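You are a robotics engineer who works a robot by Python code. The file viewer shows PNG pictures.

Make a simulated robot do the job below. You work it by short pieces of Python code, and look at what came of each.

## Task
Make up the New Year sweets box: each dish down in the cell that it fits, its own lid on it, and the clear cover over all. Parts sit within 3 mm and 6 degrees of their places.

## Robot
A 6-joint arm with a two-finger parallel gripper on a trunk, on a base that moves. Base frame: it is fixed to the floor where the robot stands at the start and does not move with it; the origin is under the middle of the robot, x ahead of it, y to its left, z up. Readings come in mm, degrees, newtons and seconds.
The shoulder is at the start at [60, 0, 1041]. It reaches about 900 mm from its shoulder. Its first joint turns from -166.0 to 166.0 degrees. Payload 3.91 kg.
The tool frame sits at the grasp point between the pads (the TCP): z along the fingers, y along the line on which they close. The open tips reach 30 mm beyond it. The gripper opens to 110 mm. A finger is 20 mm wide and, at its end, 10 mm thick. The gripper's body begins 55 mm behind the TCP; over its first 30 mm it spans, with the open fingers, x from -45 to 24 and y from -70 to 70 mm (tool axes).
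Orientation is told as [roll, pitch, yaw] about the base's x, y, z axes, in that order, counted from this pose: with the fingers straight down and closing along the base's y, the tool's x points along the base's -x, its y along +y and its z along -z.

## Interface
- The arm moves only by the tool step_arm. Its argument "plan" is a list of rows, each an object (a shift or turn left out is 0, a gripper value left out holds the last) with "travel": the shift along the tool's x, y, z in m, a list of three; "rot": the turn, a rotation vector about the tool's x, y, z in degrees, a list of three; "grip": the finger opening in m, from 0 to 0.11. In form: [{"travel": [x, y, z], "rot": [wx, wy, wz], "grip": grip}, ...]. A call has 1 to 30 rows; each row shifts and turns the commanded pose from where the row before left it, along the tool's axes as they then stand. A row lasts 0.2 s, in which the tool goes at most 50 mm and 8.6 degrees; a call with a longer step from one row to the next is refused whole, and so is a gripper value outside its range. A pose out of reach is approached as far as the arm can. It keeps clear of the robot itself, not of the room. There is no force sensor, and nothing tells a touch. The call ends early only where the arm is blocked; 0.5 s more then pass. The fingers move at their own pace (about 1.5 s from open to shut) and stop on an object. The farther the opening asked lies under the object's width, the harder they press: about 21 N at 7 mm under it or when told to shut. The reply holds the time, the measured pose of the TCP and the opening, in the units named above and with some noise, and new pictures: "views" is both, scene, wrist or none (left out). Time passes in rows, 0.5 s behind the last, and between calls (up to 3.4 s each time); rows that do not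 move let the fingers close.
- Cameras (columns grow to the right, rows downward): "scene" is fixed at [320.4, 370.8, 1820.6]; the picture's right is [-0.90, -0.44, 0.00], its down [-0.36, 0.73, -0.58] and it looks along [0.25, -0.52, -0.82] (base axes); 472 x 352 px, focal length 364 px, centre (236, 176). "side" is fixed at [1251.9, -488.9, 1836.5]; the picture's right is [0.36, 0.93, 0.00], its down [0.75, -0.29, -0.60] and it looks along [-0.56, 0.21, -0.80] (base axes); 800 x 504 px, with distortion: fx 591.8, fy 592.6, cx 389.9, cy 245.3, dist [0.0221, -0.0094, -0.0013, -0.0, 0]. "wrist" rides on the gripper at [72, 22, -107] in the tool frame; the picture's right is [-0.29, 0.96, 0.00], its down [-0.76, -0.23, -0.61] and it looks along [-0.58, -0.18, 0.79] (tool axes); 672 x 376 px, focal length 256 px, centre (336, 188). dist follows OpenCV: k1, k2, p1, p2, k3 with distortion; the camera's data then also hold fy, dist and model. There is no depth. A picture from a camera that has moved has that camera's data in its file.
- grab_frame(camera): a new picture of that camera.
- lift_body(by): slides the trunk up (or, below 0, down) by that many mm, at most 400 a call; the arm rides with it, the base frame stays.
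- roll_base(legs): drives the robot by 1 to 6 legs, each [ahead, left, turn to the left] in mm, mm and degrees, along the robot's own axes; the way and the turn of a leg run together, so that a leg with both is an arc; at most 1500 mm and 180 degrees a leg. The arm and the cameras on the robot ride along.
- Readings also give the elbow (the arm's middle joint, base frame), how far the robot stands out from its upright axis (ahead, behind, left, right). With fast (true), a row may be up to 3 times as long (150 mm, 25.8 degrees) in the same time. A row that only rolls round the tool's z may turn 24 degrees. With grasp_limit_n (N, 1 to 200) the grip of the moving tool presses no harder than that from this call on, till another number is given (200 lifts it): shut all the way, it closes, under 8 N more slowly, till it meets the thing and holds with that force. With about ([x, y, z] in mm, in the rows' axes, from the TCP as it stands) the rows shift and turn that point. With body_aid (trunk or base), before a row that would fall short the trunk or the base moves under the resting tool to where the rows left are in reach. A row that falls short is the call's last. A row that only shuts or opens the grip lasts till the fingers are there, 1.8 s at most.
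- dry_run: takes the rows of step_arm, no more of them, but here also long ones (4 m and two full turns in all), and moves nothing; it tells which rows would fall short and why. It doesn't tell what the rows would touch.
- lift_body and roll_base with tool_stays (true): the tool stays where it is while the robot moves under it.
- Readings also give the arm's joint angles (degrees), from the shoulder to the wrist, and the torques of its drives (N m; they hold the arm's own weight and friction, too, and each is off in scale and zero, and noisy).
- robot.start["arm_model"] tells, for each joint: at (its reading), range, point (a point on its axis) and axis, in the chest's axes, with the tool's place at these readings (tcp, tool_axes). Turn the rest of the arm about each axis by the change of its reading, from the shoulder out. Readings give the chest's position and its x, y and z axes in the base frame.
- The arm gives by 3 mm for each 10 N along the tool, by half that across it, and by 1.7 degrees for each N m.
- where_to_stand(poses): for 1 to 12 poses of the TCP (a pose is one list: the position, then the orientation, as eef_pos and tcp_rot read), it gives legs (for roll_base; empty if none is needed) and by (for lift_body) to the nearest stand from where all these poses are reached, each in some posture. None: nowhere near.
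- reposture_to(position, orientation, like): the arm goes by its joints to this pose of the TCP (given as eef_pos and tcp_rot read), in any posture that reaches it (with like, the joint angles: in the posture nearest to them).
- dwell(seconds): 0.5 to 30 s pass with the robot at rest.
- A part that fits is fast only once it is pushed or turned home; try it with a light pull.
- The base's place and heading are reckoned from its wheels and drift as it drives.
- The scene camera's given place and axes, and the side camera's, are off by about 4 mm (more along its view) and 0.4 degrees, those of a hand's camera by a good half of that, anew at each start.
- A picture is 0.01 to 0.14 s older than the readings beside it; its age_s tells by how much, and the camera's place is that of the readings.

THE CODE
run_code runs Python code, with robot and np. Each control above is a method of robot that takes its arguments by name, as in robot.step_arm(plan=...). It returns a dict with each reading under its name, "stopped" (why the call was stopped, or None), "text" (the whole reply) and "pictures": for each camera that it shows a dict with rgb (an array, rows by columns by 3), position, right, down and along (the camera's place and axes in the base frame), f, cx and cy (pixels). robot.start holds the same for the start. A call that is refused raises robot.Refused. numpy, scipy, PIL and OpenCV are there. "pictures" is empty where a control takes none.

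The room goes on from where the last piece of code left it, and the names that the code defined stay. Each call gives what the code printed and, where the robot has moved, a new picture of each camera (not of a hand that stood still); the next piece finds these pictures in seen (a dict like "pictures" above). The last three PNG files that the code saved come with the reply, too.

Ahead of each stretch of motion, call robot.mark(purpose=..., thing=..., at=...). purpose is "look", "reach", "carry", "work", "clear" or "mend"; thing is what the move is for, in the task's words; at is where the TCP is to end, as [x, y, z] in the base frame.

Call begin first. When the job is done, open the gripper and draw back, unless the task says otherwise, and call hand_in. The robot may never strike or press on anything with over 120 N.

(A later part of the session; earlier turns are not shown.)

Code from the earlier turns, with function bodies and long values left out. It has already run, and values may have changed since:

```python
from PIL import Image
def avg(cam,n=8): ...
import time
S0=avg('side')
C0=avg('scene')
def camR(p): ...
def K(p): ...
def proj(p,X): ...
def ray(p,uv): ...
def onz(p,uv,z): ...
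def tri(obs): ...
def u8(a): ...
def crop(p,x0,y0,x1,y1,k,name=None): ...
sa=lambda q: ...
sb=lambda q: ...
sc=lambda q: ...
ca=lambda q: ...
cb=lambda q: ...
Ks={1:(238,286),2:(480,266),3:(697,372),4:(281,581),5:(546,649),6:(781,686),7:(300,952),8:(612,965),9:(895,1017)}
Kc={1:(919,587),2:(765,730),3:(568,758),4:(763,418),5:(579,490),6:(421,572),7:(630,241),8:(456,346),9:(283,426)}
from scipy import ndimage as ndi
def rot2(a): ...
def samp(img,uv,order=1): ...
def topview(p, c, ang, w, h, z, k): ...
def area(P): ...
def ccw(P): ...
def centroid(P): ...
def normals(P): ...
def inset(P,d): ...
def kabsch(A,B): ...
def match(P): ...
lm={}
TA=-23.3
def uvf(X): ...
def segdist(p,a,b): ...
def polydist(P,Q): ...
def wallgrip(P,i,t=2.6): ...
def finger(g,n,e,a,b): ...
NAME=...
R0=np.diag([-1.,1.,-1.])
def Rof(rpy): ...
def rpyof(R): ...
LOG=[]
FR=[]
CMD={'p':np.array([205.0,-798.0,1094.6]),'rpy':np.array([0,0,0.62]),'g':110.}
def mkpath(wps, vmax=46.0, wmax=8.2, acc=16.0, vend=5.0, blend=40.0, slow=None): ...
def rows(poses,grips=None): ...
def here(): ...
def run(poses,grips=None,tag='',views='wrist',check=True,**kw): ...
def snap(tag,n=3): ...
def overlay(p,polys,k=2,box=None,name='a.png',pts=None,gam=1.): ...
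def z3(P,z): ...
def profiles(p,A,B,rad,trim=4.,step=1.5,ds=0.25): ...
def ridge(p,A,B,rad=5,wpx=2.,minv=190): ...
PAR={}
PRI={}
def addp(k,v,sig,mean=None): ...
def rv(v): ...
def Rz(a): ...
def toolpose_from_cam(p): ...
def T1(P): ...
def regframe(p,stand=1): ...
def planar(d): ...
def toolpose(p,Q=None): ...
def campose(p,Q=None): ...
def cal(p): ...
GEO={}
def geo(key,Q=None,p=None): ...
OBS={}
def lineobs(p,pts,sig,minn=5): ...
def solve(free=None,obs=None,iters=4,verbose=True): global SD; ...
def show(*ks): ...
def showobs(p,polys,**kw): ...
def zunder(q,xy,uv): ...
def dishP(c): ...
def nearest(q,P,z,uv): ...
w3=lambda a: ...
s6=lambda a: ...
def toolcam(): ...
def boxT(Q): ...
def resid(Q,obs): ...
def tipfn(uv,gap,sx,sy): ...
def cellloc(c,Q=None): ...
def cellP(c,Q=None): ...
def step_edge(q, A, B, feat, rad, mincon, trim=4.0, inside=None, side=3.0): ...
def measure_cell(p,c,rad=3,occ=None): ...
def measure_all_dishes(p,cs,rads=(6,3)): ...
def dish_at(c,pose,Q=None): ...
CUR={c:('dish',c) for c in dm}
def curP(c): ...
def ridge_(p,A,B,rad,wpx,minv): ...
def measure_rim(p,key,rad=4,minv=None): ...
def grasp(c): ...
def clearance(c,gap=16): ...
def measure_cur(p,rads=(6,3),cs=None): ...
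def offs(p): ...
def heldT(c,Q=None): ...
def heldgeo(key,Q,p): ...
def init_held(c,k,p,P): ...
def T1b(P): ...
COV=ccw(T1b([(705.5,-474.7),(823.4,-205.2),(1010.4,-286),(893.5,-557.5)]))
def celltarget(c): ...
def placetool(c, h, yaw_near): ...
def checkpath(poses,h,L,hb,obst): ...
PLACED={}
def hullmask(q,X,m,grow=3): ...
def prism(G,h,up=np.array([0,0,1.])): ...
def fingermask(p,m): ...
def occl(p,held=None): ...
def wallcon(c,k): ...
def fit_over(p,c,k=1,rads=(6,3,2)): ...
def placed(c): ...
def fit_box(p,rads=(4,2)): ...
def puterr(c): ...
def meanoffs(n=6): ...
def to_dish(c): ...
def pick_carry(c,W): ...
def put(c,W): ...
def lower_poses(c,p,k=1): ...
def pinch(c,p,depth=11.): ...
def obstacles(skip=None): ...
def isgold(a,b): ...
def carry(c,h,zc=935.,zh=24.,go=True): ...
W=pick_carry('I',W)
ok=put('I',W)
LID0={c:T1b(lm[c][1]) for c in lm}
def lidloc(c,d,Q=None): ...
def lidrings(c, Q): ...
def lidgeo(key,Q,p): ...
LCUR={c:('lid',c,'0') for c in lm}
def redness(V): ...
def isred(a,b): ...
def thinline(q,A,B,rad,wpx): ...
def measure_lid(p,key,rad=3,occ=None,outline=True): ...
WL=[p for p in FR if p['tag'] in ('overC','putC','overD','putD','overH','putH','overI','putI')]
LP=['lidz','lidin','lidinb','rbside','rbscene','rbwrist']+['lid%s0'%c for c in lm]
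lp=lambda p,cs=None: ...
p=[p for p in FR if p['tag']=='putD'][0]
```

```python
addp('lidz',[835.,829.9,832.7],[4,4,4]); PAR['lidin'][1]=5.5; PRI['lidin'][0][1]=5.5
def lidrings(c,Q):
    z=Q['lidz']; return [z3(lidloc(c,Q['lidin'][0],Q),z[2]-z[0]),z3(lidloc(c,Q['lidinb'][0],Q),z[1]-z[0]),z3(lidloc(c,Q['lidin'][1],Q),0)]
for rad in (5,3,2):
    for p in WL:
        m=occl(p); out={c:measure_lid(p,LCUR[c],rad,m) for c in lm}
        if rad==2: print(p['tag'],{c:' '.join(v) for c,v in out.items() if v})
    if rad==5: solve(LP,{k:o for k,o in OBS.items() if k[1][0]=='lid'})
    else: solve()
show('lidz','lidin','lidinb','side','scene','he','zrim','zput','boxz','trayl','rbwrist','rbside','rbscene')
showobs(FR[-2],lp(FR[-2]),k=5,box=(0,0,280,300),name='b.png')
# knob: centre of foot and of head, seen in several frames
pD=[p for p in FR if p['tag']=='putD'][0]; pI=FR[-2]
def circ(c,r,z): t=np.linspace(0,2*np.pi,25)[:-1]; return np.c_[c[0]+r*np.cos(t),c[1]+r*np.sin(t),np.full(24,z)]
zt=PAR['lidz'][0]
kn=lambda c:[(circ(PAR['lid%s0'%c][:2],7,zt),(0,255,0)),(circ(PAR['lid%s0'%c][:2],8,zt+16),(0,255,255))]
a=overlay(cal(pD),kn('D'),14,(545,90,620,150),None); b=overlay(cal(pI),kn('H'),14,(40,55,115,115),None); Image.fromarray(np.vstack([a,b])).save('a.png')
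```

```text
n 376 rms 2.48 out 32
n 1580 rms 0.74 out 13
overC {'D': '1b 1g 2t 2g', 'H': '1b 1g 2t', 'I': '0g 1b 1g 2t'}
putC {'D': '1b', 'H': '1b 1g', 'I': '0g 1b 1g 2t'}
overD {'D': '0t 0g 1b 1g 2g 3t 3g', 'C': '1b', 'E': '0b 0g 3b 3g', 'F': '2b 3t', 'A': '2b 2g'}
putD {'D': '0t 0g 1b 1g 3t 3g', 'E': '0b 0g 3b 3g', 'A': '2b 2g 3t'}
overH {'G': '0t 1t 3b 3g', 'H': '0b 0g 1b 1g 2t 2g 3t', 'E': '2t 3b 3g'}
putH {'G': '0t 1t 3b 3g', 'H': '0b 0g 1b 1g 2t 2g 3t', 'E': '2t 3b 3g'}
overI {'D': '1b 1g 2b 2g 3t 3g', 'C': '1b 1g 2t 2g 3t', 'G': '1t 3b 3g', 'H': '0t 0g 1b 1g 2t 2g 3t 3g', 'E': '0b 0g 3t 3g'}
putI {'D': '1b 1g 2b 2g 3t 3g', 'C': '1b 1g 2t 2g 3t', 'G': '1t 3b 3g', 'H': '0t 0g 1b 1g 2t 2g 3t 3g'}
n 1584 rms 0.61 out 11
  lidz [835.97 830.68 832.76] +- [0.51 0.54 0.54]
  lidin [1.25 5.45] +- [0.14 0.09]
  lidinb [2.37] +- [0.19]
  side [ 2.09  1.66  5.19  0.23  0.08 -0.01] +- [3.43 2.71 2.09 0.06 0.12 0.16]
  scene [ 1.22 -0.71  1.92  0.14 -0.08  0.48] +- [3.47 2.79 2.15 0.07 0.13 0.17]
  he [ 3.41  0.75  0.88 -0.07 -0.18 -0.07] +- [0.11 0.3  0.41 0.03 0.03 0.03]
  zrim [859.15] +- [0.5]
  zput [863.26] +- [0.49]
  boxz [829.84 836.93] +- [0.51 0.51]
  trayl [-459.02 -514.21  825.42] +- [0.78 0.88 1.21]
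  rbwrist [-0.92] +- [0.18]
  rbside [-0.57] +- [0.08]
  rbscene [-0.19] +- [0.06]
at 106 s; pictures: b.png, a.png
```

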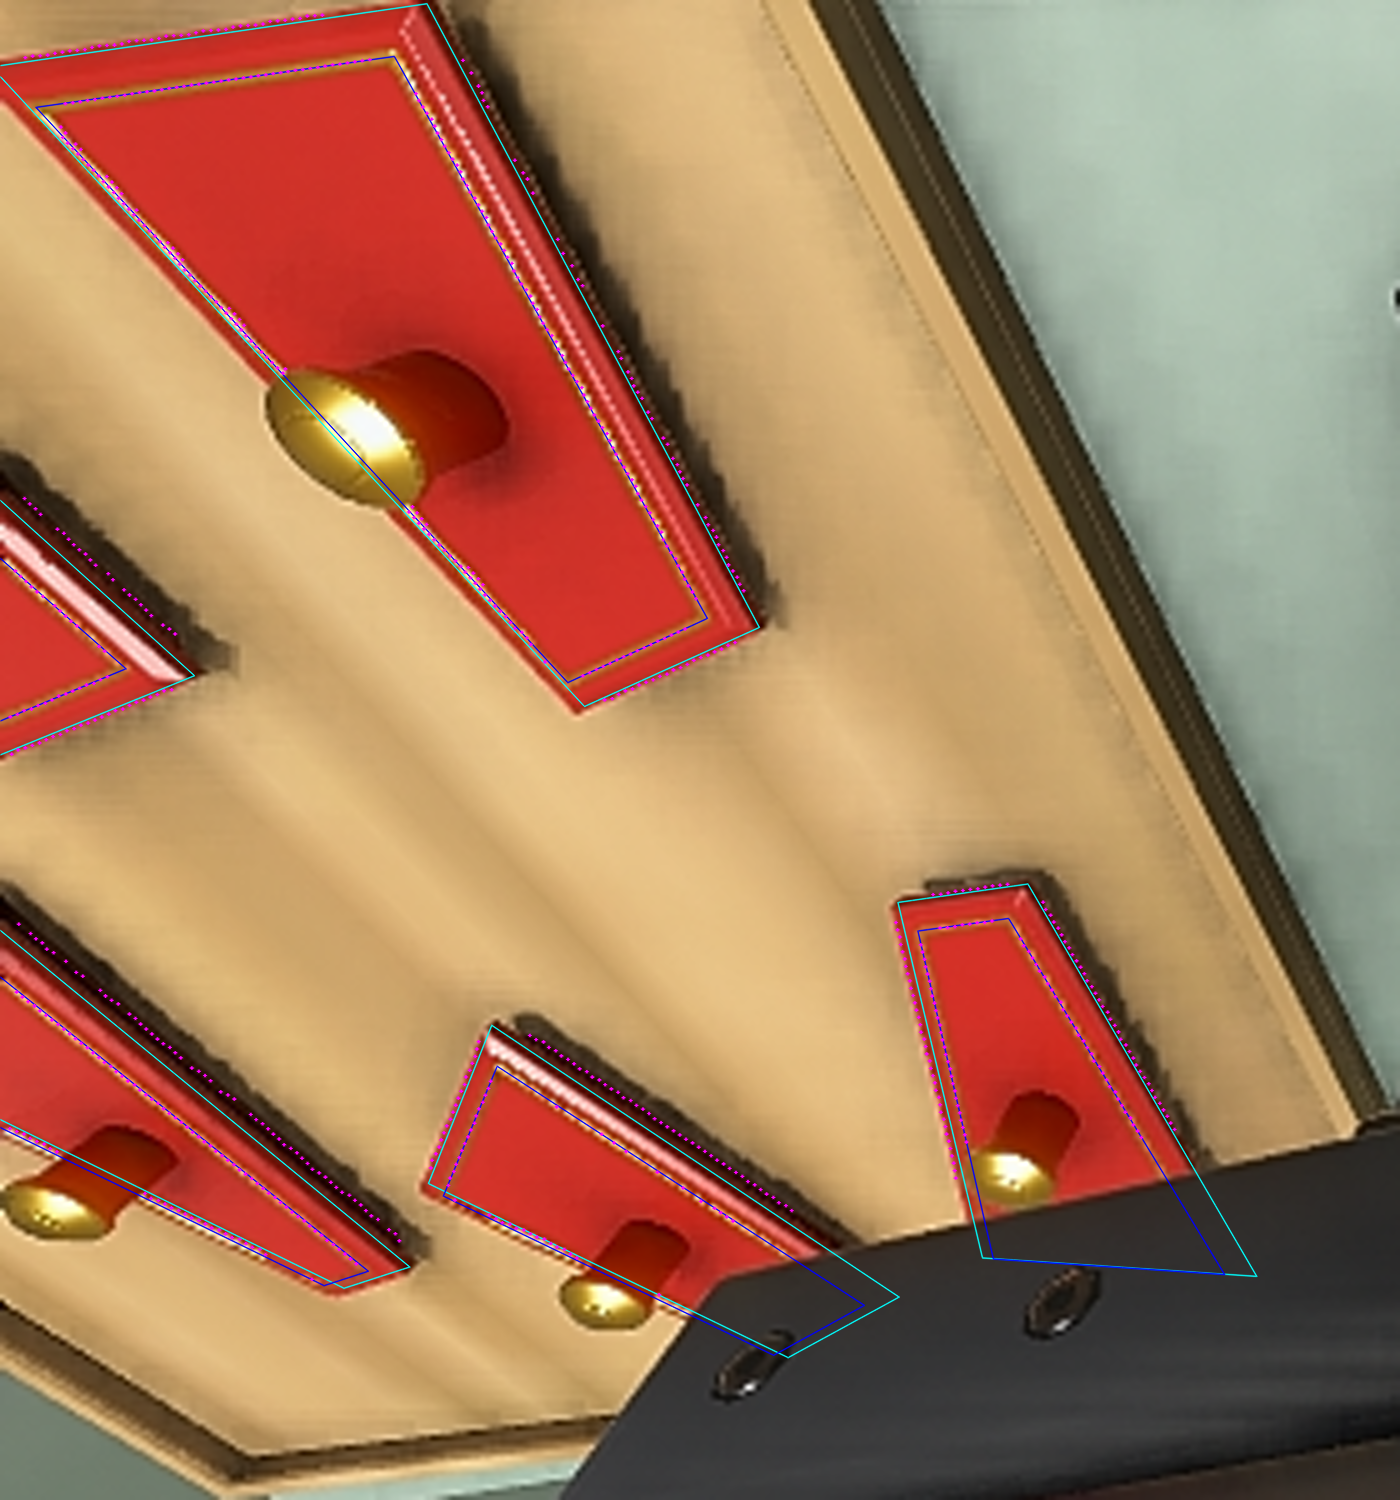

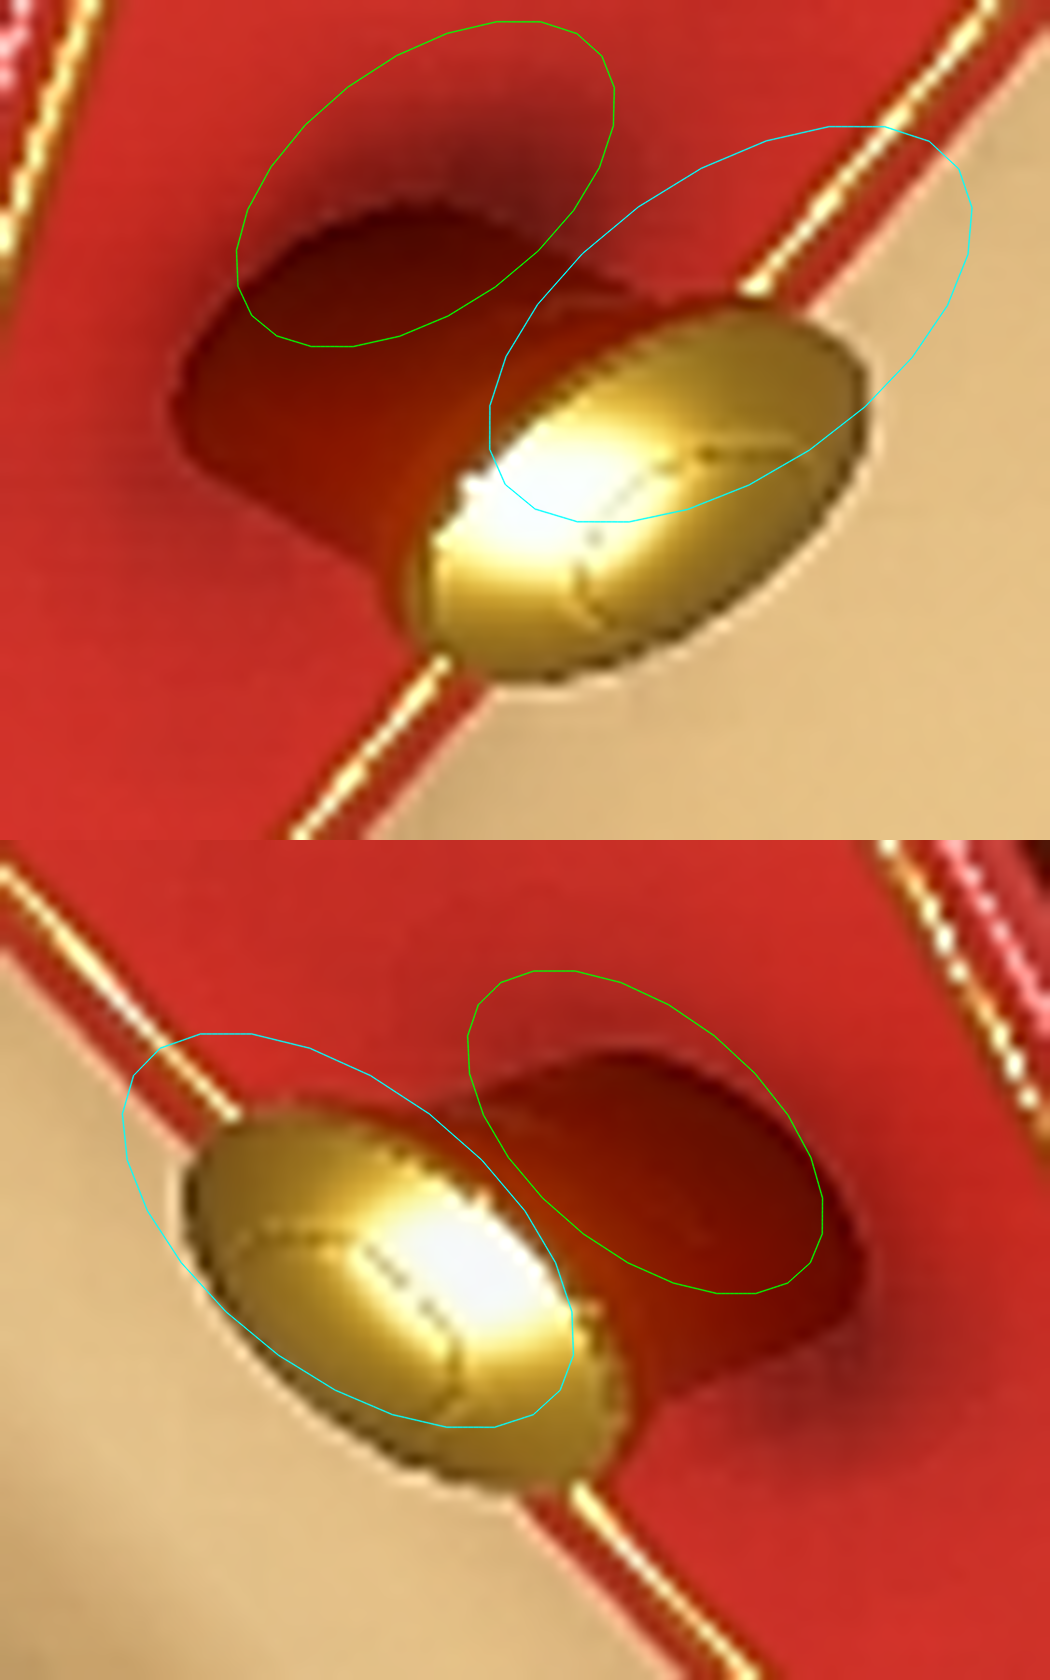

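```python
for k,o in OBS.items():
    if k[1][0]=='lid' and k[1][3]<2:
        o['sig']={'wrist':1.6,'side':.35,'scene':.45}[o['p']['cam']]
solve(); show('lidz','lidin','lidinb','zrim','zput','boxz','trayl')
def knobloc(c): return lidloc(c,1.).mean(0)
def knob(c,ep=None):
    t=PAR['lid%s%s'%(c,ep or LCUR[c][2])]; return rot2(t[2])@knobloc(c)+t[:2]
qs,qc=cal(S0),cal(C0)
for c in lm:
    k=lm[c][0]; X,e=tri([(qs,sc(Ks[k])),(qc,cb(Kc[k]))]); print(c,X,X[:2]-knob(c),X[:2]-PAR['lid%s0'%c][:2],'uv',uvf(knob(c))[0].round())
zt=PAR['lidz'][0]
kn=lambda c:[(circ(knob(c),7,zt),(0,255,0)),(circ(knob(c),8,zt+15),(0,255,255))]
a=overlay(cal(pD),kn('D'),14,(545,90,620,150),None); b=overlay(cal(pI),kn('H'),14,(40,55,115,115),None); Image.fromarray(np.vstack([a,b])).save('a.png')
print(LOG[-1]['r']['robot x, y, heading'],LOG[-1]['r']['chest position'],LOG[-1]['r']['chest axes'])
for c in lm: print(c,'dish uv',uvf(PAR['put'+c][:2])[0].round(),'turn',round((PAR['box'][2]-PAR['lid%s0'%c][2]+180)%360-180,1))
```

```text
n 1584 rms 0.44 out 5
  lidz [835.98 830.65 833.01] +- [0.52 0.59 0.6 ]
  lidin [1.   5.45] +- [0.21 0.09]
  lidinb [1.84] +- [0.28]
  zrim [859.13] +- [0.5]
  zput [863.26] +- [0.49]
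  boxz [829.86 836.9 ] +- [0.51 0.51]
  trayl [-459.03 -514.2   825.4 ] +- [0.78 0.88 1.21]
D [710.95   6.65 848.04] [ 0.82 -0.58] [ 6.61 -4.61] uv [649. 288.]
C [737.29 103.06 847.82] [0.09 0.01] [-1.98  0.8 ] uv [636. 386.]
G [812.74 155.37 848.96] [ 0.27 -0.8 ] [-6.99  1.83] uv [684. 465.]
H [836.08 -42.59 847.82] [ 0.52 -0.33] [-2.26  0.44] uv [784. 292.]
E [896.4   34.53 848.58] [ 0.   -0.77] [ 4.04 -3.65] uv [809. 387.]
F [939.74 106.84 847.92] [-0.02 -0.41] [1.55 0.95] uv [821. 470.]
I [ 966.94 -107.29  847.72] [ 0.67 -0.01] [ 2.17 -1.58] uv [930. 284.]
B [1009.4    -9.43  848.29] [-0.1  -0.52] [ 2.81 -0.25] uv [931. 391.]
A [1059.28   69.99  848.47] [ 0.31 -0.69] [ 4.01 -2.19] uv [945. 484.]
[53.4, -400.1, 0.7] [53.9, -401.1, 1040.2] [[1.0, 0.0096, -0.0013], [-0.0096, 1.0, -0.0011], [0.0013, 0.0011, 1.0]]
D dish uv [629. 125.] turn -172.5
C dish uv [616.  65.] turn 148.0
G dish uv [716.  -3.] turn -19.7
H dish uv [708.  57.] turn 175.3
E dish uv [664. -76.] turn 88.3
F dish uv [726. -79.] turn -70.9
I dish uv [719. 121.] turn 164.8
B dish uv [613.   2.] turn 148.8
A dish uv [602. -76.] turn -80.1
at 106 s; pictures: a.png
```

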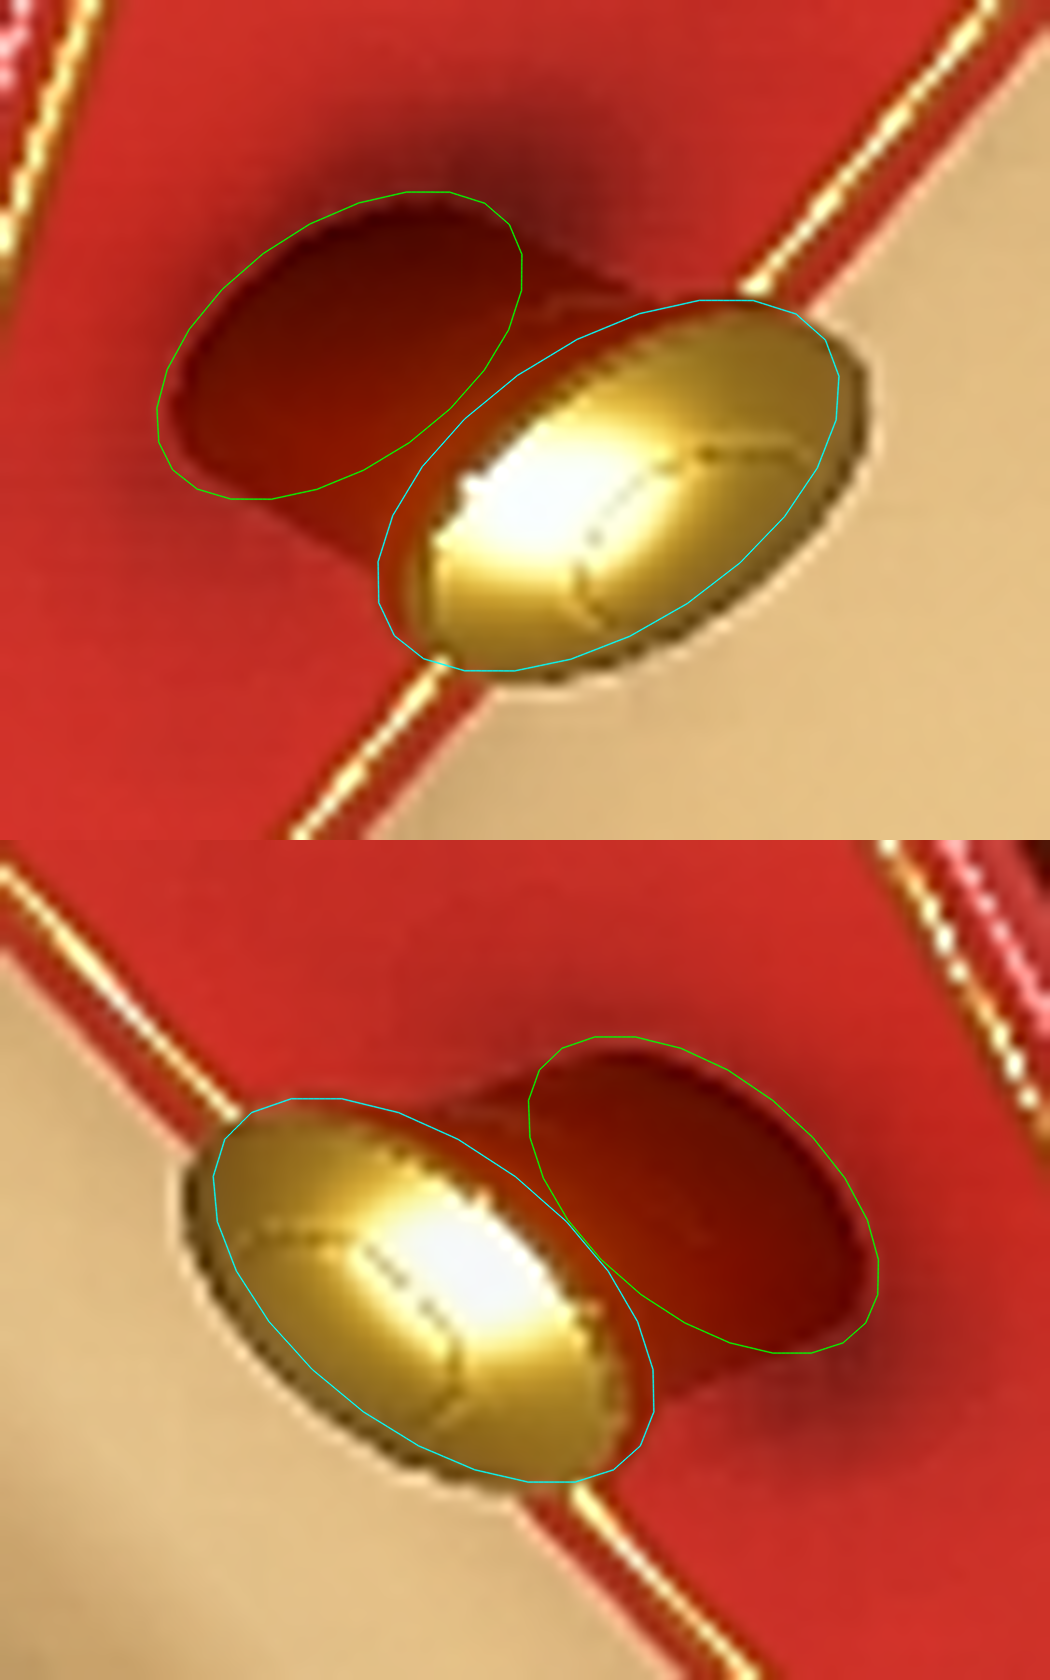

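```python
qs=cal(S0); E_=onz(qs,[(131.6,218.4),(658,238)],819.); d=E_[1]-E_[0]; TA2=np.degrees(np.arctan2(d[1],d[0]))-90; print(E_,TA2,uvf(E_))
E2=onz(qs,[(37.4,456.6),(730.5,488.5)],819.); d=E2[1]-E2[0]; print(np.degrees(np.arctan2(d[1],d[0]))-90,uvf(E2))
SH=rot2(TA)@np.array([266.,402.]); print('shoulder',SH,'base uv now',uvf(np.array([53.7,-401.]))) 
def az(xy,sh=None): d=np.array(xy)-(SH if sh is None else sh); return np.degrees(np.arctan2(d[1],d[0]))
def lidtarget(c):
    P=curP(c); best=min((kabsch(lidloc(c,d),P)[2],d) for d in np.arange(1.5,3.2,.05)); th,t,e=kabsch(lidloc(c,best[1]),P); return t,th
def knobtarget(c): t,th=lidtarget(c); return rot2(th)@knobloc(c)+t
LT={c:(lidtarget(c)[1]-PAR['lid%s0'%c][2]+180)%360-180 for c in lm}
opts={}
for c in lm:
    o=knob(c)-PAR['lid%s0'%c][:2]; od=np.degrees(np.arctan2(o[1],o[0])); L=[]
    for y in range(-220,160,10):
        for T in (LT[c],LT[c]-360*np.sign(LT[c])):
            if abs(T)>195 or abs(az(knob(c))-y)>150 or abs(az(knobtarget(c))-y-T)>150: continue
            off=np.linalg.norm(o)*abs(np.cos(np.radians(od-y)))
            L.append((y,y+T,max(abs(T)/8.2,np.linalg.norm(knob(c)-knobtarget(c))/46)+1.2*max(off-1,0)))
    opts[c]=np.array(L); print(c,np.linalg.norm(knob(c)-SH).round(),np.linalg.norm(knobtarget(c)-SH).round(),o.round(1),round(LT[c]),len(L))
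cs=list(lm); DP={}
for i,c in enumerate(cs):
    if c in 'DH': DP[(1<<i,i)]=(opts[c][:,2]+np.abs(opts[c][:,0]-158)/8.2*.8,None)
for mask in range(1,512):
    for i in range(9):
        if (mask,i) not in DP: continue
        v=DP[(mask,i)][0]
        for j in range(9):
            if mask>>j&1: continue
            dy=np.abs(opts[cs[i]][:,1][:,None]-opts[cs[j]][:,0][None]); M=v[:,None]+np.maximum(dy/8.2,np.linalg.norm(knob(cs[j])-knobtarget(cs[i]))/46)+dy/60
            nv=M.min(0)+opts[cs[j]][:,2]; bk=np.c_[np.full(len(nv),i),M.argmin(0)]; key=(mask|1<<j,j)
            if key in DP: m=nv<DP[key][0]; DP[key][0][m]=nv[m]; DP[key][1][m]=bk[m]
            else: DP[key]=(nv,bk)
best=min((DP[(511,i)][0].min(),i) for i in range(9)); i=best[1]; k=DP[(511,i)][0].argmin(); mask=511; LPLAN=[]
while True:
    LPLAN.append((cs[i],*opts[cs[i]][k][:2].round(1).tolist())); bk=DP[(mask,i)][1]
    if bk is None: break
    mask^=1<<i; i,k=bk[k]
LPLAN=LPLAN[::-1]; print(best,LPLAN)
```

```text
[[ 275.83 -710.4   819.  ]
 [ 735.06  338.07  819.  ]] -23.653221894319884 [[ 534.33 -543.36]
 [ 541.39  601.25]]
-23.531870305827653 [[1049.74 -544.96]
 [1054.37  599.88]]
shoulder [403.32 264.  ] base uv now [[ 207.93 -347.06]]
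D 400.0 451.0 [ 5.8 -4. ] -172 24
C 371.0 487.0 [-2.1  0.8] 148 11
G 423.0 597.0 [-7.3  2.6] -20 27
H 530.0 564.0 [-2.8  0.8] 175 24
E 544.0 618.0 [ 4.  -2.9] 88 16
F 559.0 668.0 [1.6 1.4] -71 28
I 674.0 531.0 [ 1.5 -1.6] 165 12
B 665.0 528.0 [2.9 0.3] 149 10
A 684.0 588.0 [ 3.7 -1.5] -80 28
(np.float64(224.72684164736006), 8) [('H', 110.0, -74.6), ('G', -110.0, -129.9), ('E', -130.0, -41.7), ('B', -80.0, 68.9), ('D', 60.0, -112.3), ('C', -130.0, 18.1), ('F', -30.0, -100.9), ('I', -110.0, 54.8), ('A', 60.0, -19.9)]
at 106 s; pictures: none, as the robot has not moved
```

```python
print('stool',uvf(onz(qs,[(628,218),(606,173),(690,212)],0.)))
LPLAN[0]=('H',100.,-84.6)
LNAME={c:'lid of the '+NAME[c] for c in NAME}
p0=here(); tgt=rot2(TA)@np.array([716.,165.])
robot.mark(purpose='clear',thing=NAME['I'],at=[float(tgt[0]),float(tgt[1]),955.])
poses=mkpath([(p0[0],p0[1],925,p0[3]),(*tgt,955,100)],blend=[(20,20)])
t_=robot.dry_run(plan=rows(poses))['text']; print(t_); assert t_.startswith('every')
r=run(poses,[None]*3+[30]+[None]*(len(poses)-4),'up')
W=snap('up',2); regframe(W)
for rad in (4,2.5):
    m=occl(W); out={c:measure_lid(W,LCUR[c],rad,m,False) for c in lm}; o2={d:measure_rim(W,CUR[d],3,120) for d in PLACED}; solve()
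print({c:v for c,v in out.items() if v},{c:v for c,v in o2.items() if v},offs(W))
leg=rot2(-0.55)@rot2(TA)@np.array([8.,725.]); print(leg)
k=knob('H'); robot.mark(purpose='reach',thing=LNAME['H'],at=[float(k[0]),float(k[1]),870.])
r=robot.roll_base(legs=[[float(leg[0]),float(leg[1]),0]],tool_stays=True); print(r['text'])
```

```text
stool [[-200.76  946.63]
 [-445.14  902.68]
 [-241.68 1199.73]]
every row is in reach
up rows 11 t 108.3 stopped None pos [722.2, -130.8, 954.4] d [-0.67  0.87 -0.6 ] drot [-0.1  0.2  0.2] gap 30.5 j [-23.4, 68.9, 0.0, 22.6, -0.2, 88.4, -76.2] trunk 1040.2
n 1624 rms 0.49 out 6
n 1624 rms 0.48 out 6
{'D': ['1g'], 'H': ['1g', '2g'], 'E': ['0g'], 'I': ['0g', '1g', '2g'], 'B': ['0g', '1g'], 'A': ['2g']} {'C': [(1, 70), (2, 61)], 'D': [(0, 51), (1, 75), (2, 13), (3, 71)], 'I': [(0, 49), (1, 40), (2, 37), (3, 35)]} [ 0.49  0.4   0.83 -0.09]
[300.47 659.86]
t: 122.9
eef_pos: [711.4, -140.9, 955.2]
tcp_rot: [-0.1, 0.1, 100.3]
finger_gap: 30.5
joint angles: [52.1, 40.7, 0.0, 75.6, 0.0, 63.6, -151.3]
joint torques: [-0.25, -18.28, -0.39, -6.87, 0.06, 0.09, 0.07]
elbow: [527.9, 83.3, 1336.9]
trunk travel left (down, up): [-481.0, 109.0]
robot x, y, heading: [337.1, 250.2, 0.9]
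stands out: [429.0, 296.0, 296.0, 499.0]
chest position: [334.8, 249.7, 1041.6]
chest axes: [[0.9998, 0.0179, -0.0004], [-0.0179, 0.9998, 0.0004], [0.0004, -0.0004, 1.0]]
at 123 s; pictures: scene, wrist, side
```

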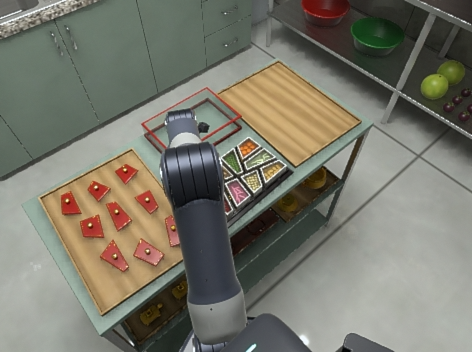

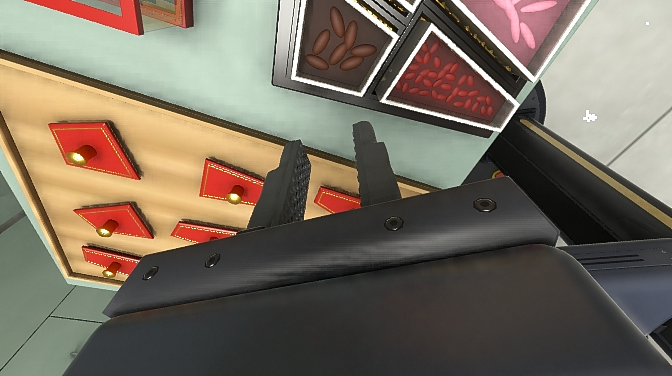

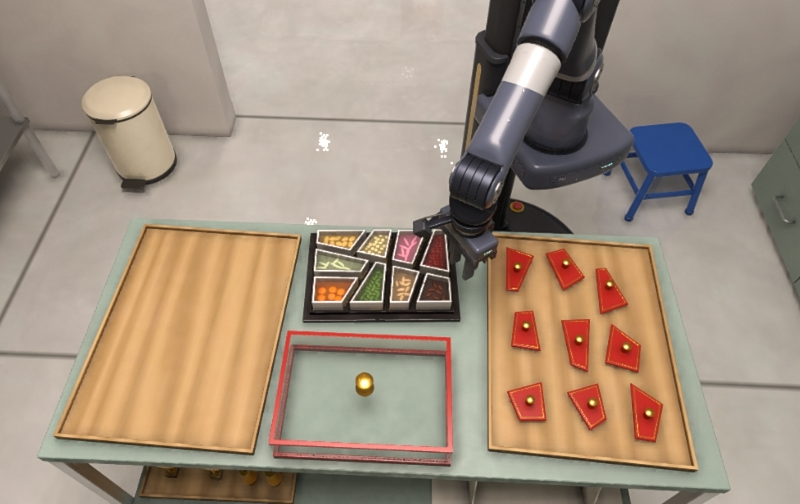

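```python
LOG.append(dict(tag='rolled',cmd=here(),r={k:v for k,v in r.items() if k!='pictures'}))
W=snap('rolled',3); Wprev=FR[-2]
addp('stand2',[0,0,0],[30,30,2]); regframe(W,2)
a0,R0_=toolpose(Wprev); print(a0,rpyof(R0_),W['tp'],rpyof(W['tR']))
dth=rpyof(R0_)[2]-rpyof(W['tR'])[2]; Rd,td=planar([0,0,dth]); PAR['stand2']=np.r_[(a0-(Rd@W['tp']+td))[:2],dth]
overlay(cal(W),lp(W)+[(geo(CUR[d]),(0,255,255)) for d in PLACED],2.5,(0,0,672,300))
```

```text
[ 722.38 -132.06  954.17] [  0.01   0.18 100.09] [ 711.34 -140.75  954.48] [ -0.11   0.13 100.2 ]
at 123 s; pictures: a.png
```

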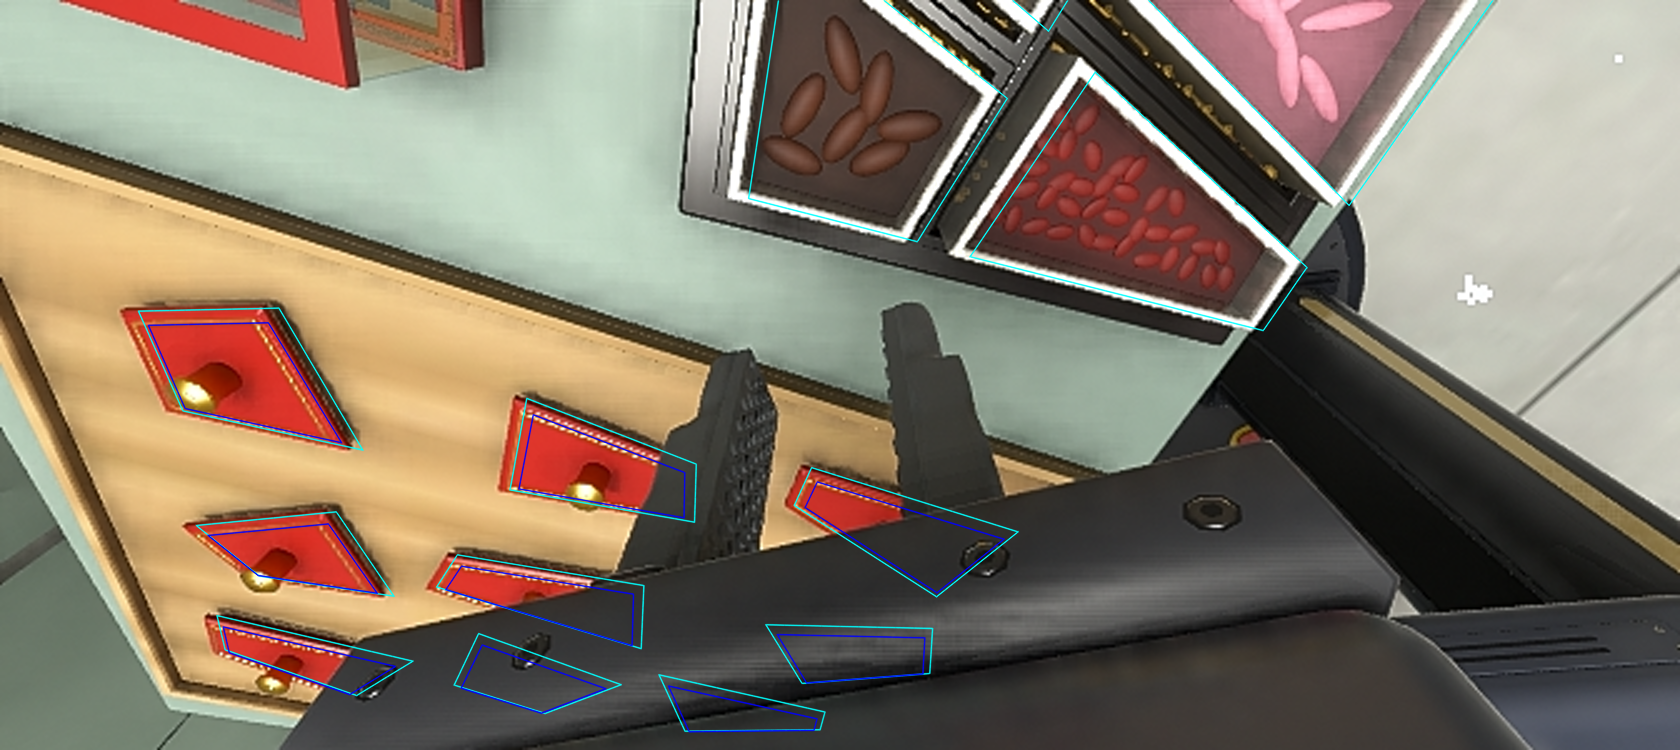

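```python
def fobs(p): return {k:o for k,o in OBS.items() if k[0]==p['id']}
for rad in (8,3):
    o2={d:measure_rim(W,CUR[d],rad,150) for d in 'CDI'}; solve(['stand2'],fobs(W))
for rad in (3,2):
    m=occl(W); out={c:measure_lid(W,LCUR[c],rad,m,False) for c in lm}; o2={d:measure_rim(W,CUR[d],3,120) for d in PLACED}; solve()
print({c:v for c,v in out.items() if v},{c:v for c,v in o2.items() if v}); show('stand2',W['id'])
a_,R_=toolpose(W); print(a_,rpyof(R_))
STAND=2
def tomap(X): Rd,td=planar(PAR['stand%d'%STAND]); return Rd@np.array(X,float)+td
def toodo(X): Rd,td=planar(PAR['stand%d'%STAND]); return [float(v) for v in Rd.T@(np.array(X,float)-td)]
ch=tomap(r['chest position']); SH=ch[:2]+rot2(1+PAR['stand2'][2])@[60,0]; print('base uv',uvf(ch),'shoulder',SH,uvf(SH),{c:round(float(np.linalg.norm(knob(c)-SH))) for c in lm},{c:round(float(np.linalg.norm(knobtarget(c)-SH))) for c in lm})
CMD['p']=a_+[0,0,.4]; CMD['rpy']=np.array([0,0,rpyof(R_)[2]]); W['cmd']=here(); N2=len(FR)-1
showobs(W,lp(W)+[(geo(CUR[d]),(0,255,255)) for d in PLACED],k=2.5,box=(0,0,672,300))
```

```text
n 20 rms 0.44 out 0
n 20 rms 0.43 out 0
n 1664 rms 0.51 out 5
n 1664 rms 0.5 out 5
{'D': ['1g'], 'H': ['1g', '2g'], 'E': ['0g'], 'I': ['0g', '1g', '2g'], 'B': ['0g', '1g'], 'A': ['2g']} {'C': [(1, 69), (2, 59)], 'D': [(0, 51), (1, 75), (2, 14), (3, 71)], 'I': [(0, 47), (1, 40), (2, 37), (3, 32)]}
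  stand2 [ 6.32 10.61 -0.13] +- [0.82 0.68 0.11]
  f31 [ 0.    0.    0.07  0.07  0.08 -0.  ] +- [0.6  0.6  0.19 0.07 0.05 0.1 ]
[ 718.24 -130.38  954.54] [ -0.04   0.05 100.07]
base uv [[211.43 375.12]] shoulder [402.56 261.81] [[266.17 399.69]] {'D': 399, 'C': 371, 'G': 424, 'H': 529, 'E': 543, 'F': 559, 'I': 674, 'B': 665, 'A': 684} {'D': 449, 'C': 485, 'G': 595, 'H': 563, 'E': 616, 'F': 666, 'I': 530, 'B': 526, 'A': 586}
at 123 s; pictures: a.png
```

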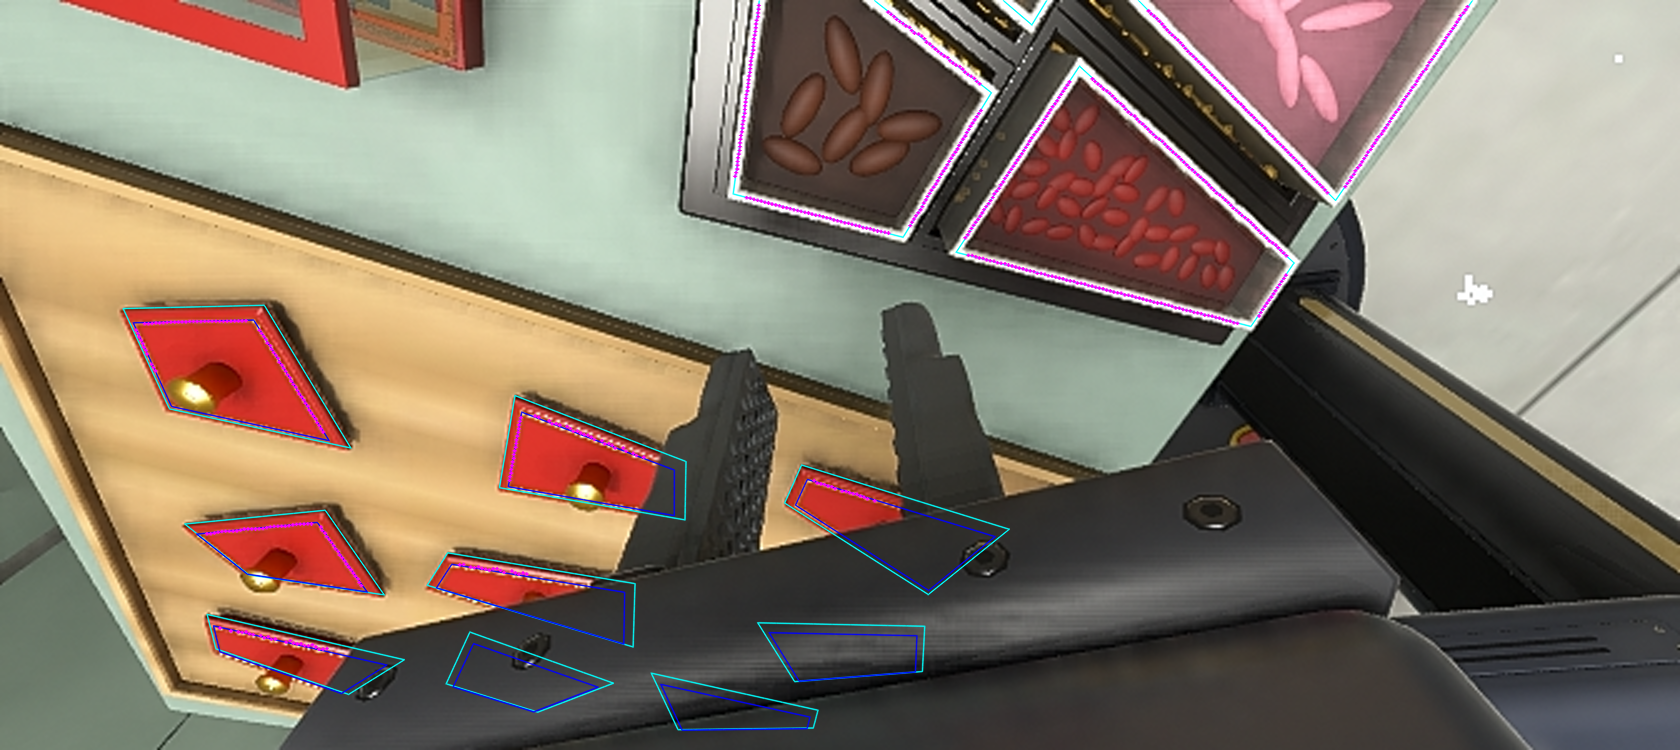

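```python
def run(poses,grips=None,tag='',views='wrist',check=True,**kw):
    pl=rows(poses,grips)
    r=robot.step_arm(plan=pl,views=views,**kw)
    q=poses[-1]; CMD['p']=q[:3].copy(); CMD['rpy']=np.array([q[4],q[5],q[3]])
    dp=tomap(r['eef_pos'])-CMD['p']; dr=(np.array(r['tcp_rot'])-CMD['rpy']+180)%360-180
    LOG.append(dict(tag=tag,cmd=here(),r={k:v for k,v in r.items() if k!='pictures'}))
    print(tag,'rows',len(pl),'t',r['t'],'stopped',r['stopped'],'d',dp,'drot',dr,'gap',r['finger_gap'],'j',r['joint angles'],'trunk',r['chest position'][2])
    if r['stopped']: print(r['text']); raise RuntimeError('stopped')
    return r
def meanoffs(n=10): return np.mean([offs(p) for p in FR[N2:][-n:]],0)
LY={c:(a,b) for c,a,b in LPLAN}; LON={}
addp('zlid',868.5,2.5)
def knobmask(q,xy,z,m): hullmask(q,np.vstack([circ(xy,7.5,z),circ(xy,9,z+18)]),m,1)
def occl2(p,held=None):
    q=cal(p); m=np.zeros(p['rgb'].shape[:2],np.uint8); fingermask(p,m); m2=m.copy()
    for c in LCUR: knobmask(q,knob(c),PAR['zlid'][0] if c in LON else PAR['lidz'][0],m2)
    m3=m2.copy()
    if held: hullmask(q,np.vstack([geo(held+(0,),None,p),geo(held+(1,),None,p)]),m3,2)
    return m,m3
def rim_masked(p,d,rad,m):
    q=cal(p); G=geo(CUR[d]); res=[]
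    for i in range(4):
        OBS.pop((p['id'],CUR[d],i),None)
        A,B=G[i],G[(i+1)%4]; n=np.cross(B-A,[0,0,1.]); n/=np.linalg.norm(n); M=(A+B)/2
        if (M-q['position'])@q['along']<30: continue
        u=proj(q,[M-n*1.35,M+n*1.35,M+(B-A)*.01,M]); t_=u[2]-u[3]; t_/=np.linalg.norm(t_); wpx=abs((u[1]-u[0])@[-t_[1],t_[0]])
        if wpx>14: continue
        pts,ws=ridge(q,A,B,rad,max(wpx,1.3),120)
        if len(pts): pts=pts[m[pts[:,1].astype(int),pts[:,0].astype(int)]==0]
        o=lineobs(p,pts,.3,10)
        if o: o['p']=p; OBS[(p['id'],CUR[d],i)]=o; res.append(i)
    return res
def solve2(verbose=True):
    fr=[p['id'] for p in FR[N2:]]; obs={k:o for k,o in OBS.items() if k[0] in fr or k[1][0]=='lid' or k[0]=='con' and k[1][0]=='knob'}
    return solve(fr+['stand2','zlid']+[k for k in PAR if k.startswith('heldlid') or (k.startswith('lid') and k[3] in 'ABCDEFGHI')],obs,verbose=verbose)
def fit_scene(p,held=None,rads=(4,2.5)):
    for rad in rads:
        m,m3=occl2(p,held); out={c:measure_lid(p,LCUR[c],rad,m3,False) for c in LCUR}
        q=cal(p)
        for c in LON: hullmask(q,np.vstack([geo(LCUR[c]+(0,)),geo(LCUR[c]+(1,))]),m3,2)
        o2={d:rim_masked(p,d,max(rad,3),m3) for d in PLACED if d not in LON}
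        if held: out['held']=measure_lid(p,held,rad+1,m,False)
        solve2(rad==rads[-1])
    print({c:''.join(x[0] for x in v) for c,v in out.items() if v},'rims',{c:len(v) for c,v in o2.items() if v},'offs',offs(p))
def showall(p,held=None,name='a.png',k=2.5,box=(0,0,672,280)):
    P=[(geo(LCUR[c]+(2,)),(0,0,255)) for c in LCUR]+[(geo(CUR[d]),(0,200,255)) for d in PLACED if d not in LON]
    if held: P+=[(geo(held+(2,),None,p),(0,255,255))]
    showobs(p,P,k=k,box=box,name=name,gam=.8)
def to_lid(c,zc=None):
    d=meanoffs(); g=knob(c)+d[:2]; a=LY[c][0]; zt=PAR['lidz'][0]+d[2]; p0=here()
    robot.mark(purpose='reach',thing=LNAME[c],at=toodo([*knob(c),zt+33.5]))
    if p0[2]>940: wps=[(*g,925,a),(*g,zt+58,a)]; bl=[(60,26)]
    else: wps=[(p0[0],p0[1],944,p0[3]),(*g,926,a),(*g,zt+58,a)]; bl=[(22,50),(50,24)]
    poses=mkpath(wps,blend=bl); t_=robot.dry_run(plan=rows(poses))['text']; print(t_); assert t_.startswith('every')
    run(poses,[None]*2+[32]+[None]*(len(poses)-3) if abs(LOG[-1]['r']['finger_gap']-31)>3 else None,'hoverlid'+c)
    W=snap('hoverlid'+c,2); regframe(W,2); fit_scene(W)
    sub={k:o for k,o in fobs(W).items() if k[1][:2]==('lid',c)}; e=resid(PAR,sub)
    a_,R_=toolpose(W); print('res',e.round(1),'knob foot in tool',(np.r_[knob(c),PAR['lidz'][0]]-a_)@R_)
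    showall(W); return W,len(sub)>=2 and np.abs(e).max()<3
t0=time.time(); W,ok=to_lid('H'); print(ok,time.time()-t0)
```

```text
every row is in reach
hoverlidH rows 6 t 125.3 stopped None d [-1.47 -0.06  1.14] drot [-0.1  0.1  0.3] gap 30.5 j [36.0, 49.3, 0.0, 72.0, 0.0, 58.6, -135.2] trunk 1041.6
n 464 rms 0.81 out 5
{'D': '123', 'H': '123', 'E': '01', 'I': '023', 'B': '01', 'A': '2'} rims {} offs [-0.29 -0.36 -0.34 -0.09]
res [-0.1 -0.4  0.5  0.1  0.4  0.5] knob foot in tool [ 0.1   0.32 58.74]
True 6.369379281997681
at 125 s; pictures: scene, wrist, side, a.png
```

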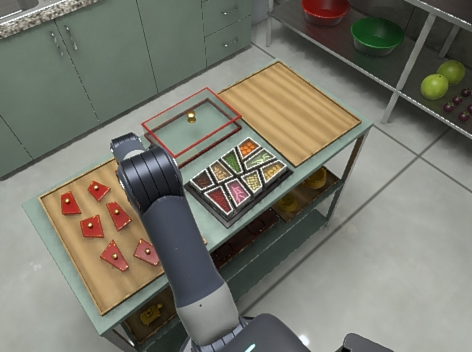

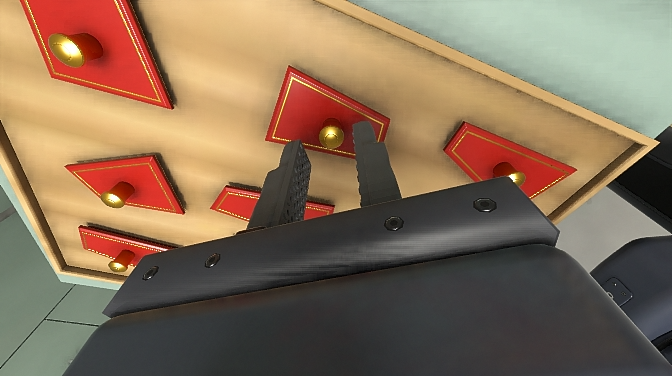

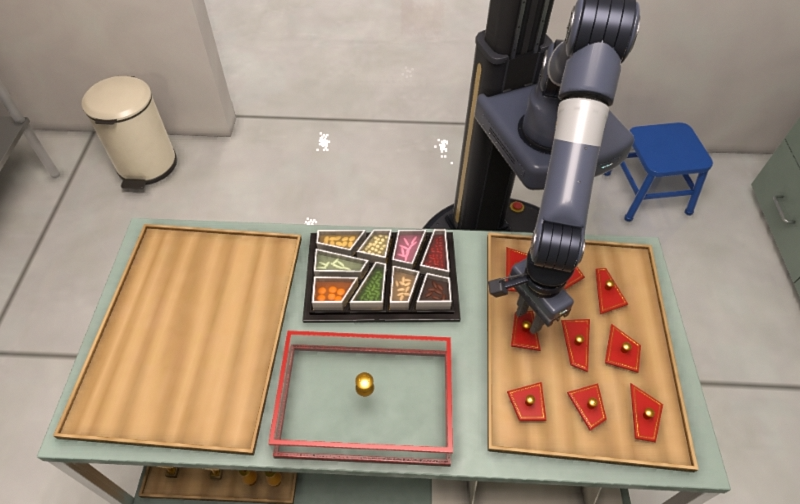

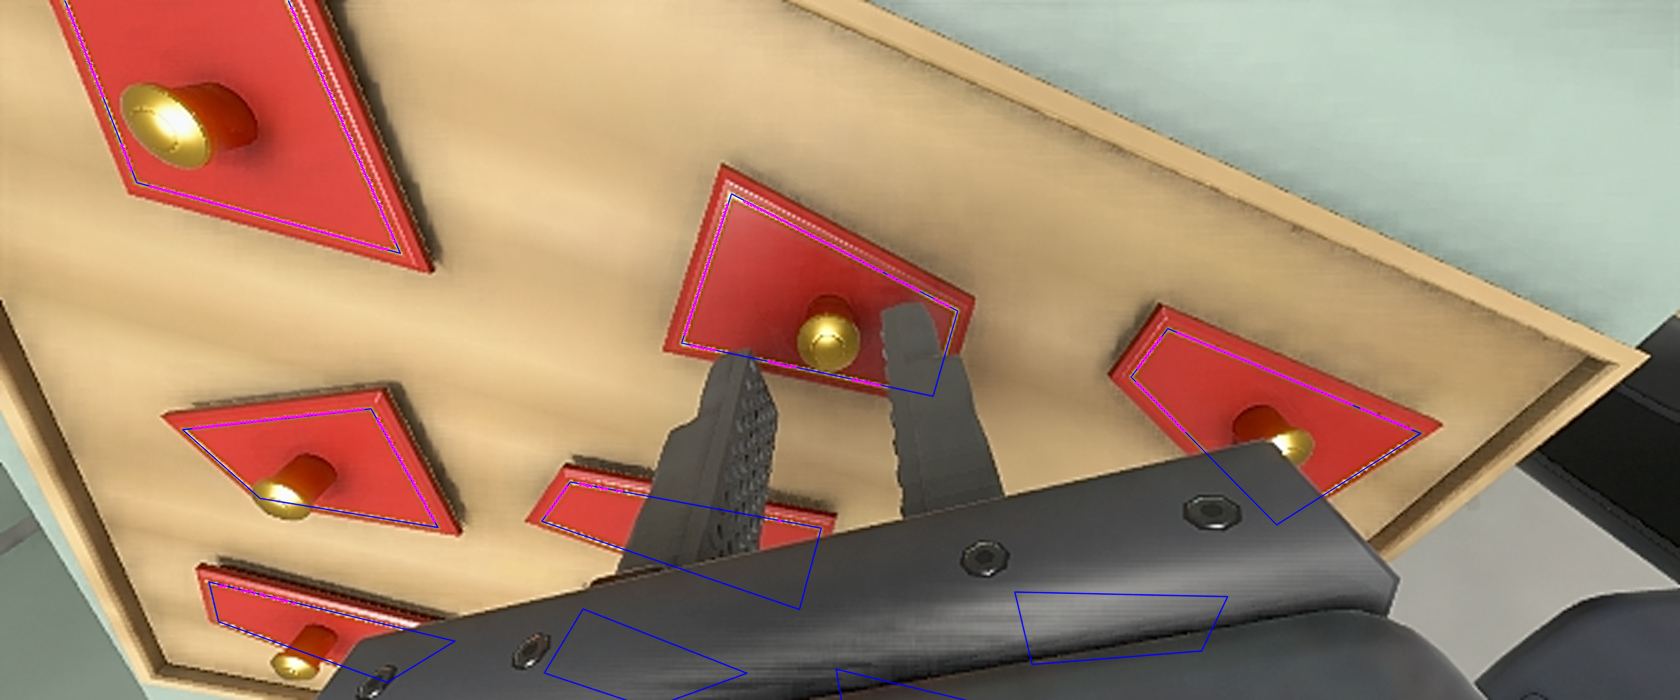

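```python
def heldlidgeo(key,Q,p):
    c,lv=key[1],key[2]; a,R=toolpose(p,Q); h=Q['heldlid'+c]; k=np.r_[lidloc(c,1.,Q).mean(0),0]
    return ((lidrings(c,Q)[lv]-k)@(R0@rv([h[3],h[4],0])@Rz(h[5])).T+h[:3])@R.T+a
GEO['heldlid']=heldlidgeo
def lidtool(c,h,near):
    t,th=lidtarget(c); a=th-h[5]; a+=360*np.round((near-a)/360); return knobtarget(c)-(Rof([0,0,a])@h[:3])[:2],a
def lidobst(skip):
    O=[('cover',COV,889.)]
    for d in PLACED:
        if d!=skip: O.append((d,inset(curP(d),-1.4),PAR['zlid'][0] if d in LON else PAR['zput'][0]))
    for d in LCUR:
        z=PAR['zlid'][0] if d in LON else PAR['lidz'][0]; O.append(('knob'+d,circ(knob(d),9,0)[::4,:2],z+19))
        if d not in LON: O.append(('lid'+d,geo(LCUR[d]+(0,))[:,:2],z))
    return O
def grip_carry(c,W):
    d=.5*offs(W)+.5*meanoffs(); zt=PAR['lidz'][0]; a=LY[c][0]; k=knob(c)
    poses=mkpath([np.r_[k+d[:2],zt+33.5+d[2],a]],acc=10,vend=4); n=len(poses)
    r=run(poses+[poses[-1]],[None]*n+[0],'griplid'+c); assert 9<r['finger_gap']<18, r['finger_gap']
    h=np.array([0,0,33.5,0,0,PAR['lid%s0'%c][2]-(a-d[3])]); addp('heldlid'+c,h,[1,.3,.8,2,2,2]); LCUR.pop(c)
    return lid_carry(c,h)
def lid_carry(c,h):
    xy,a=lidtool(c,h,LY[c][1]); d=meanoffs(); xy=xy+d[:2]; a+=d[3]; p0=here(); zl=PAR['zlid'][0]+h[2]
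    robot.mark(purpose='carry',thing=LNAME[c],at=toodo([*xy,zl]))
    poses=mkpath([(p0[0],p0[1],922,p0[3]),(*(.5*(xy+p0[:2])),948,.5*(a+p0[3])),(*xy,950,a),(*xy,zl+15,a)],blend=[(26,40),(80,80),(40,20)],acc=18)
    w=checkpath(poses,h,lidloc(c,1.)-knobloc(c),11,lidobst(c)); t_=robot.dry_run(plan=rows(poses))['text']; print(w,t_,len(poses))
    assert w[0]>7 and t_.startswith('every')
    run(poses,None,'overlid'+c); W=snap('overlid'+c); regframe(W,2); fit_scene(W,('heldlid',c),(5,3,2))
    print('planned',h); show('heldlid'+c)
    xy,a=lidtool(c,PAR['heldlid'+c],W['cmd'][3]); a_,R_=toolpose(W); print('off target',(xy-a_[:2]).round(2),round((a-rpyof(R_)[2]+180)%360-180,2))
    showall(W,('heldlid',c)); return W
W=grip_carry('H',W)
crop(W,230,40,430,220,7,'b.png');
```

```text
griplidH rows 4 t 126.8 stopped None d [ 0.66  2.04 -0.01] drot [0.  0.1 0.3] gap 14.7 j [35.8, 51.8, 0.0, 72.4, 0.0, 55.7, -135.0] trunk 1041.6
(16.3, 'G', array([ 677., -229.,  917.,  -85.])) every row is in reach 26
overlidH rows 26 t 133.0 stopped None d [-1.97  1.17 -1.3 ] drot [ 0.1  -0.1   0.39] gap 14.6 j [61.6, 51.8, 0.0, 62.8, 0.1, 65.2, 23.6] trunk 1041.6
n 506 rms 0.82 out 6
{'held': '012'} rims {'E': 1, 'A': 2, 'B': 4, 'C': 4, 'D': 2, 'G': 1, 'H': 1, 'I': 3} offs [ 0.19 -1.45  1.86 -0.1 ]
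planned [ 0.    0.   33.5   0.    0.   64.06]
  heldlidH [ 0.62  0.06 33.56  0.12 -0.34 64.13] +- [0.2  0.17 0.48 1.4  1.46 0.37]
off target [ 0.33 -1.89] -0.13
at 133 s; pictures: scene, wrist, side, a.png, b.png
```

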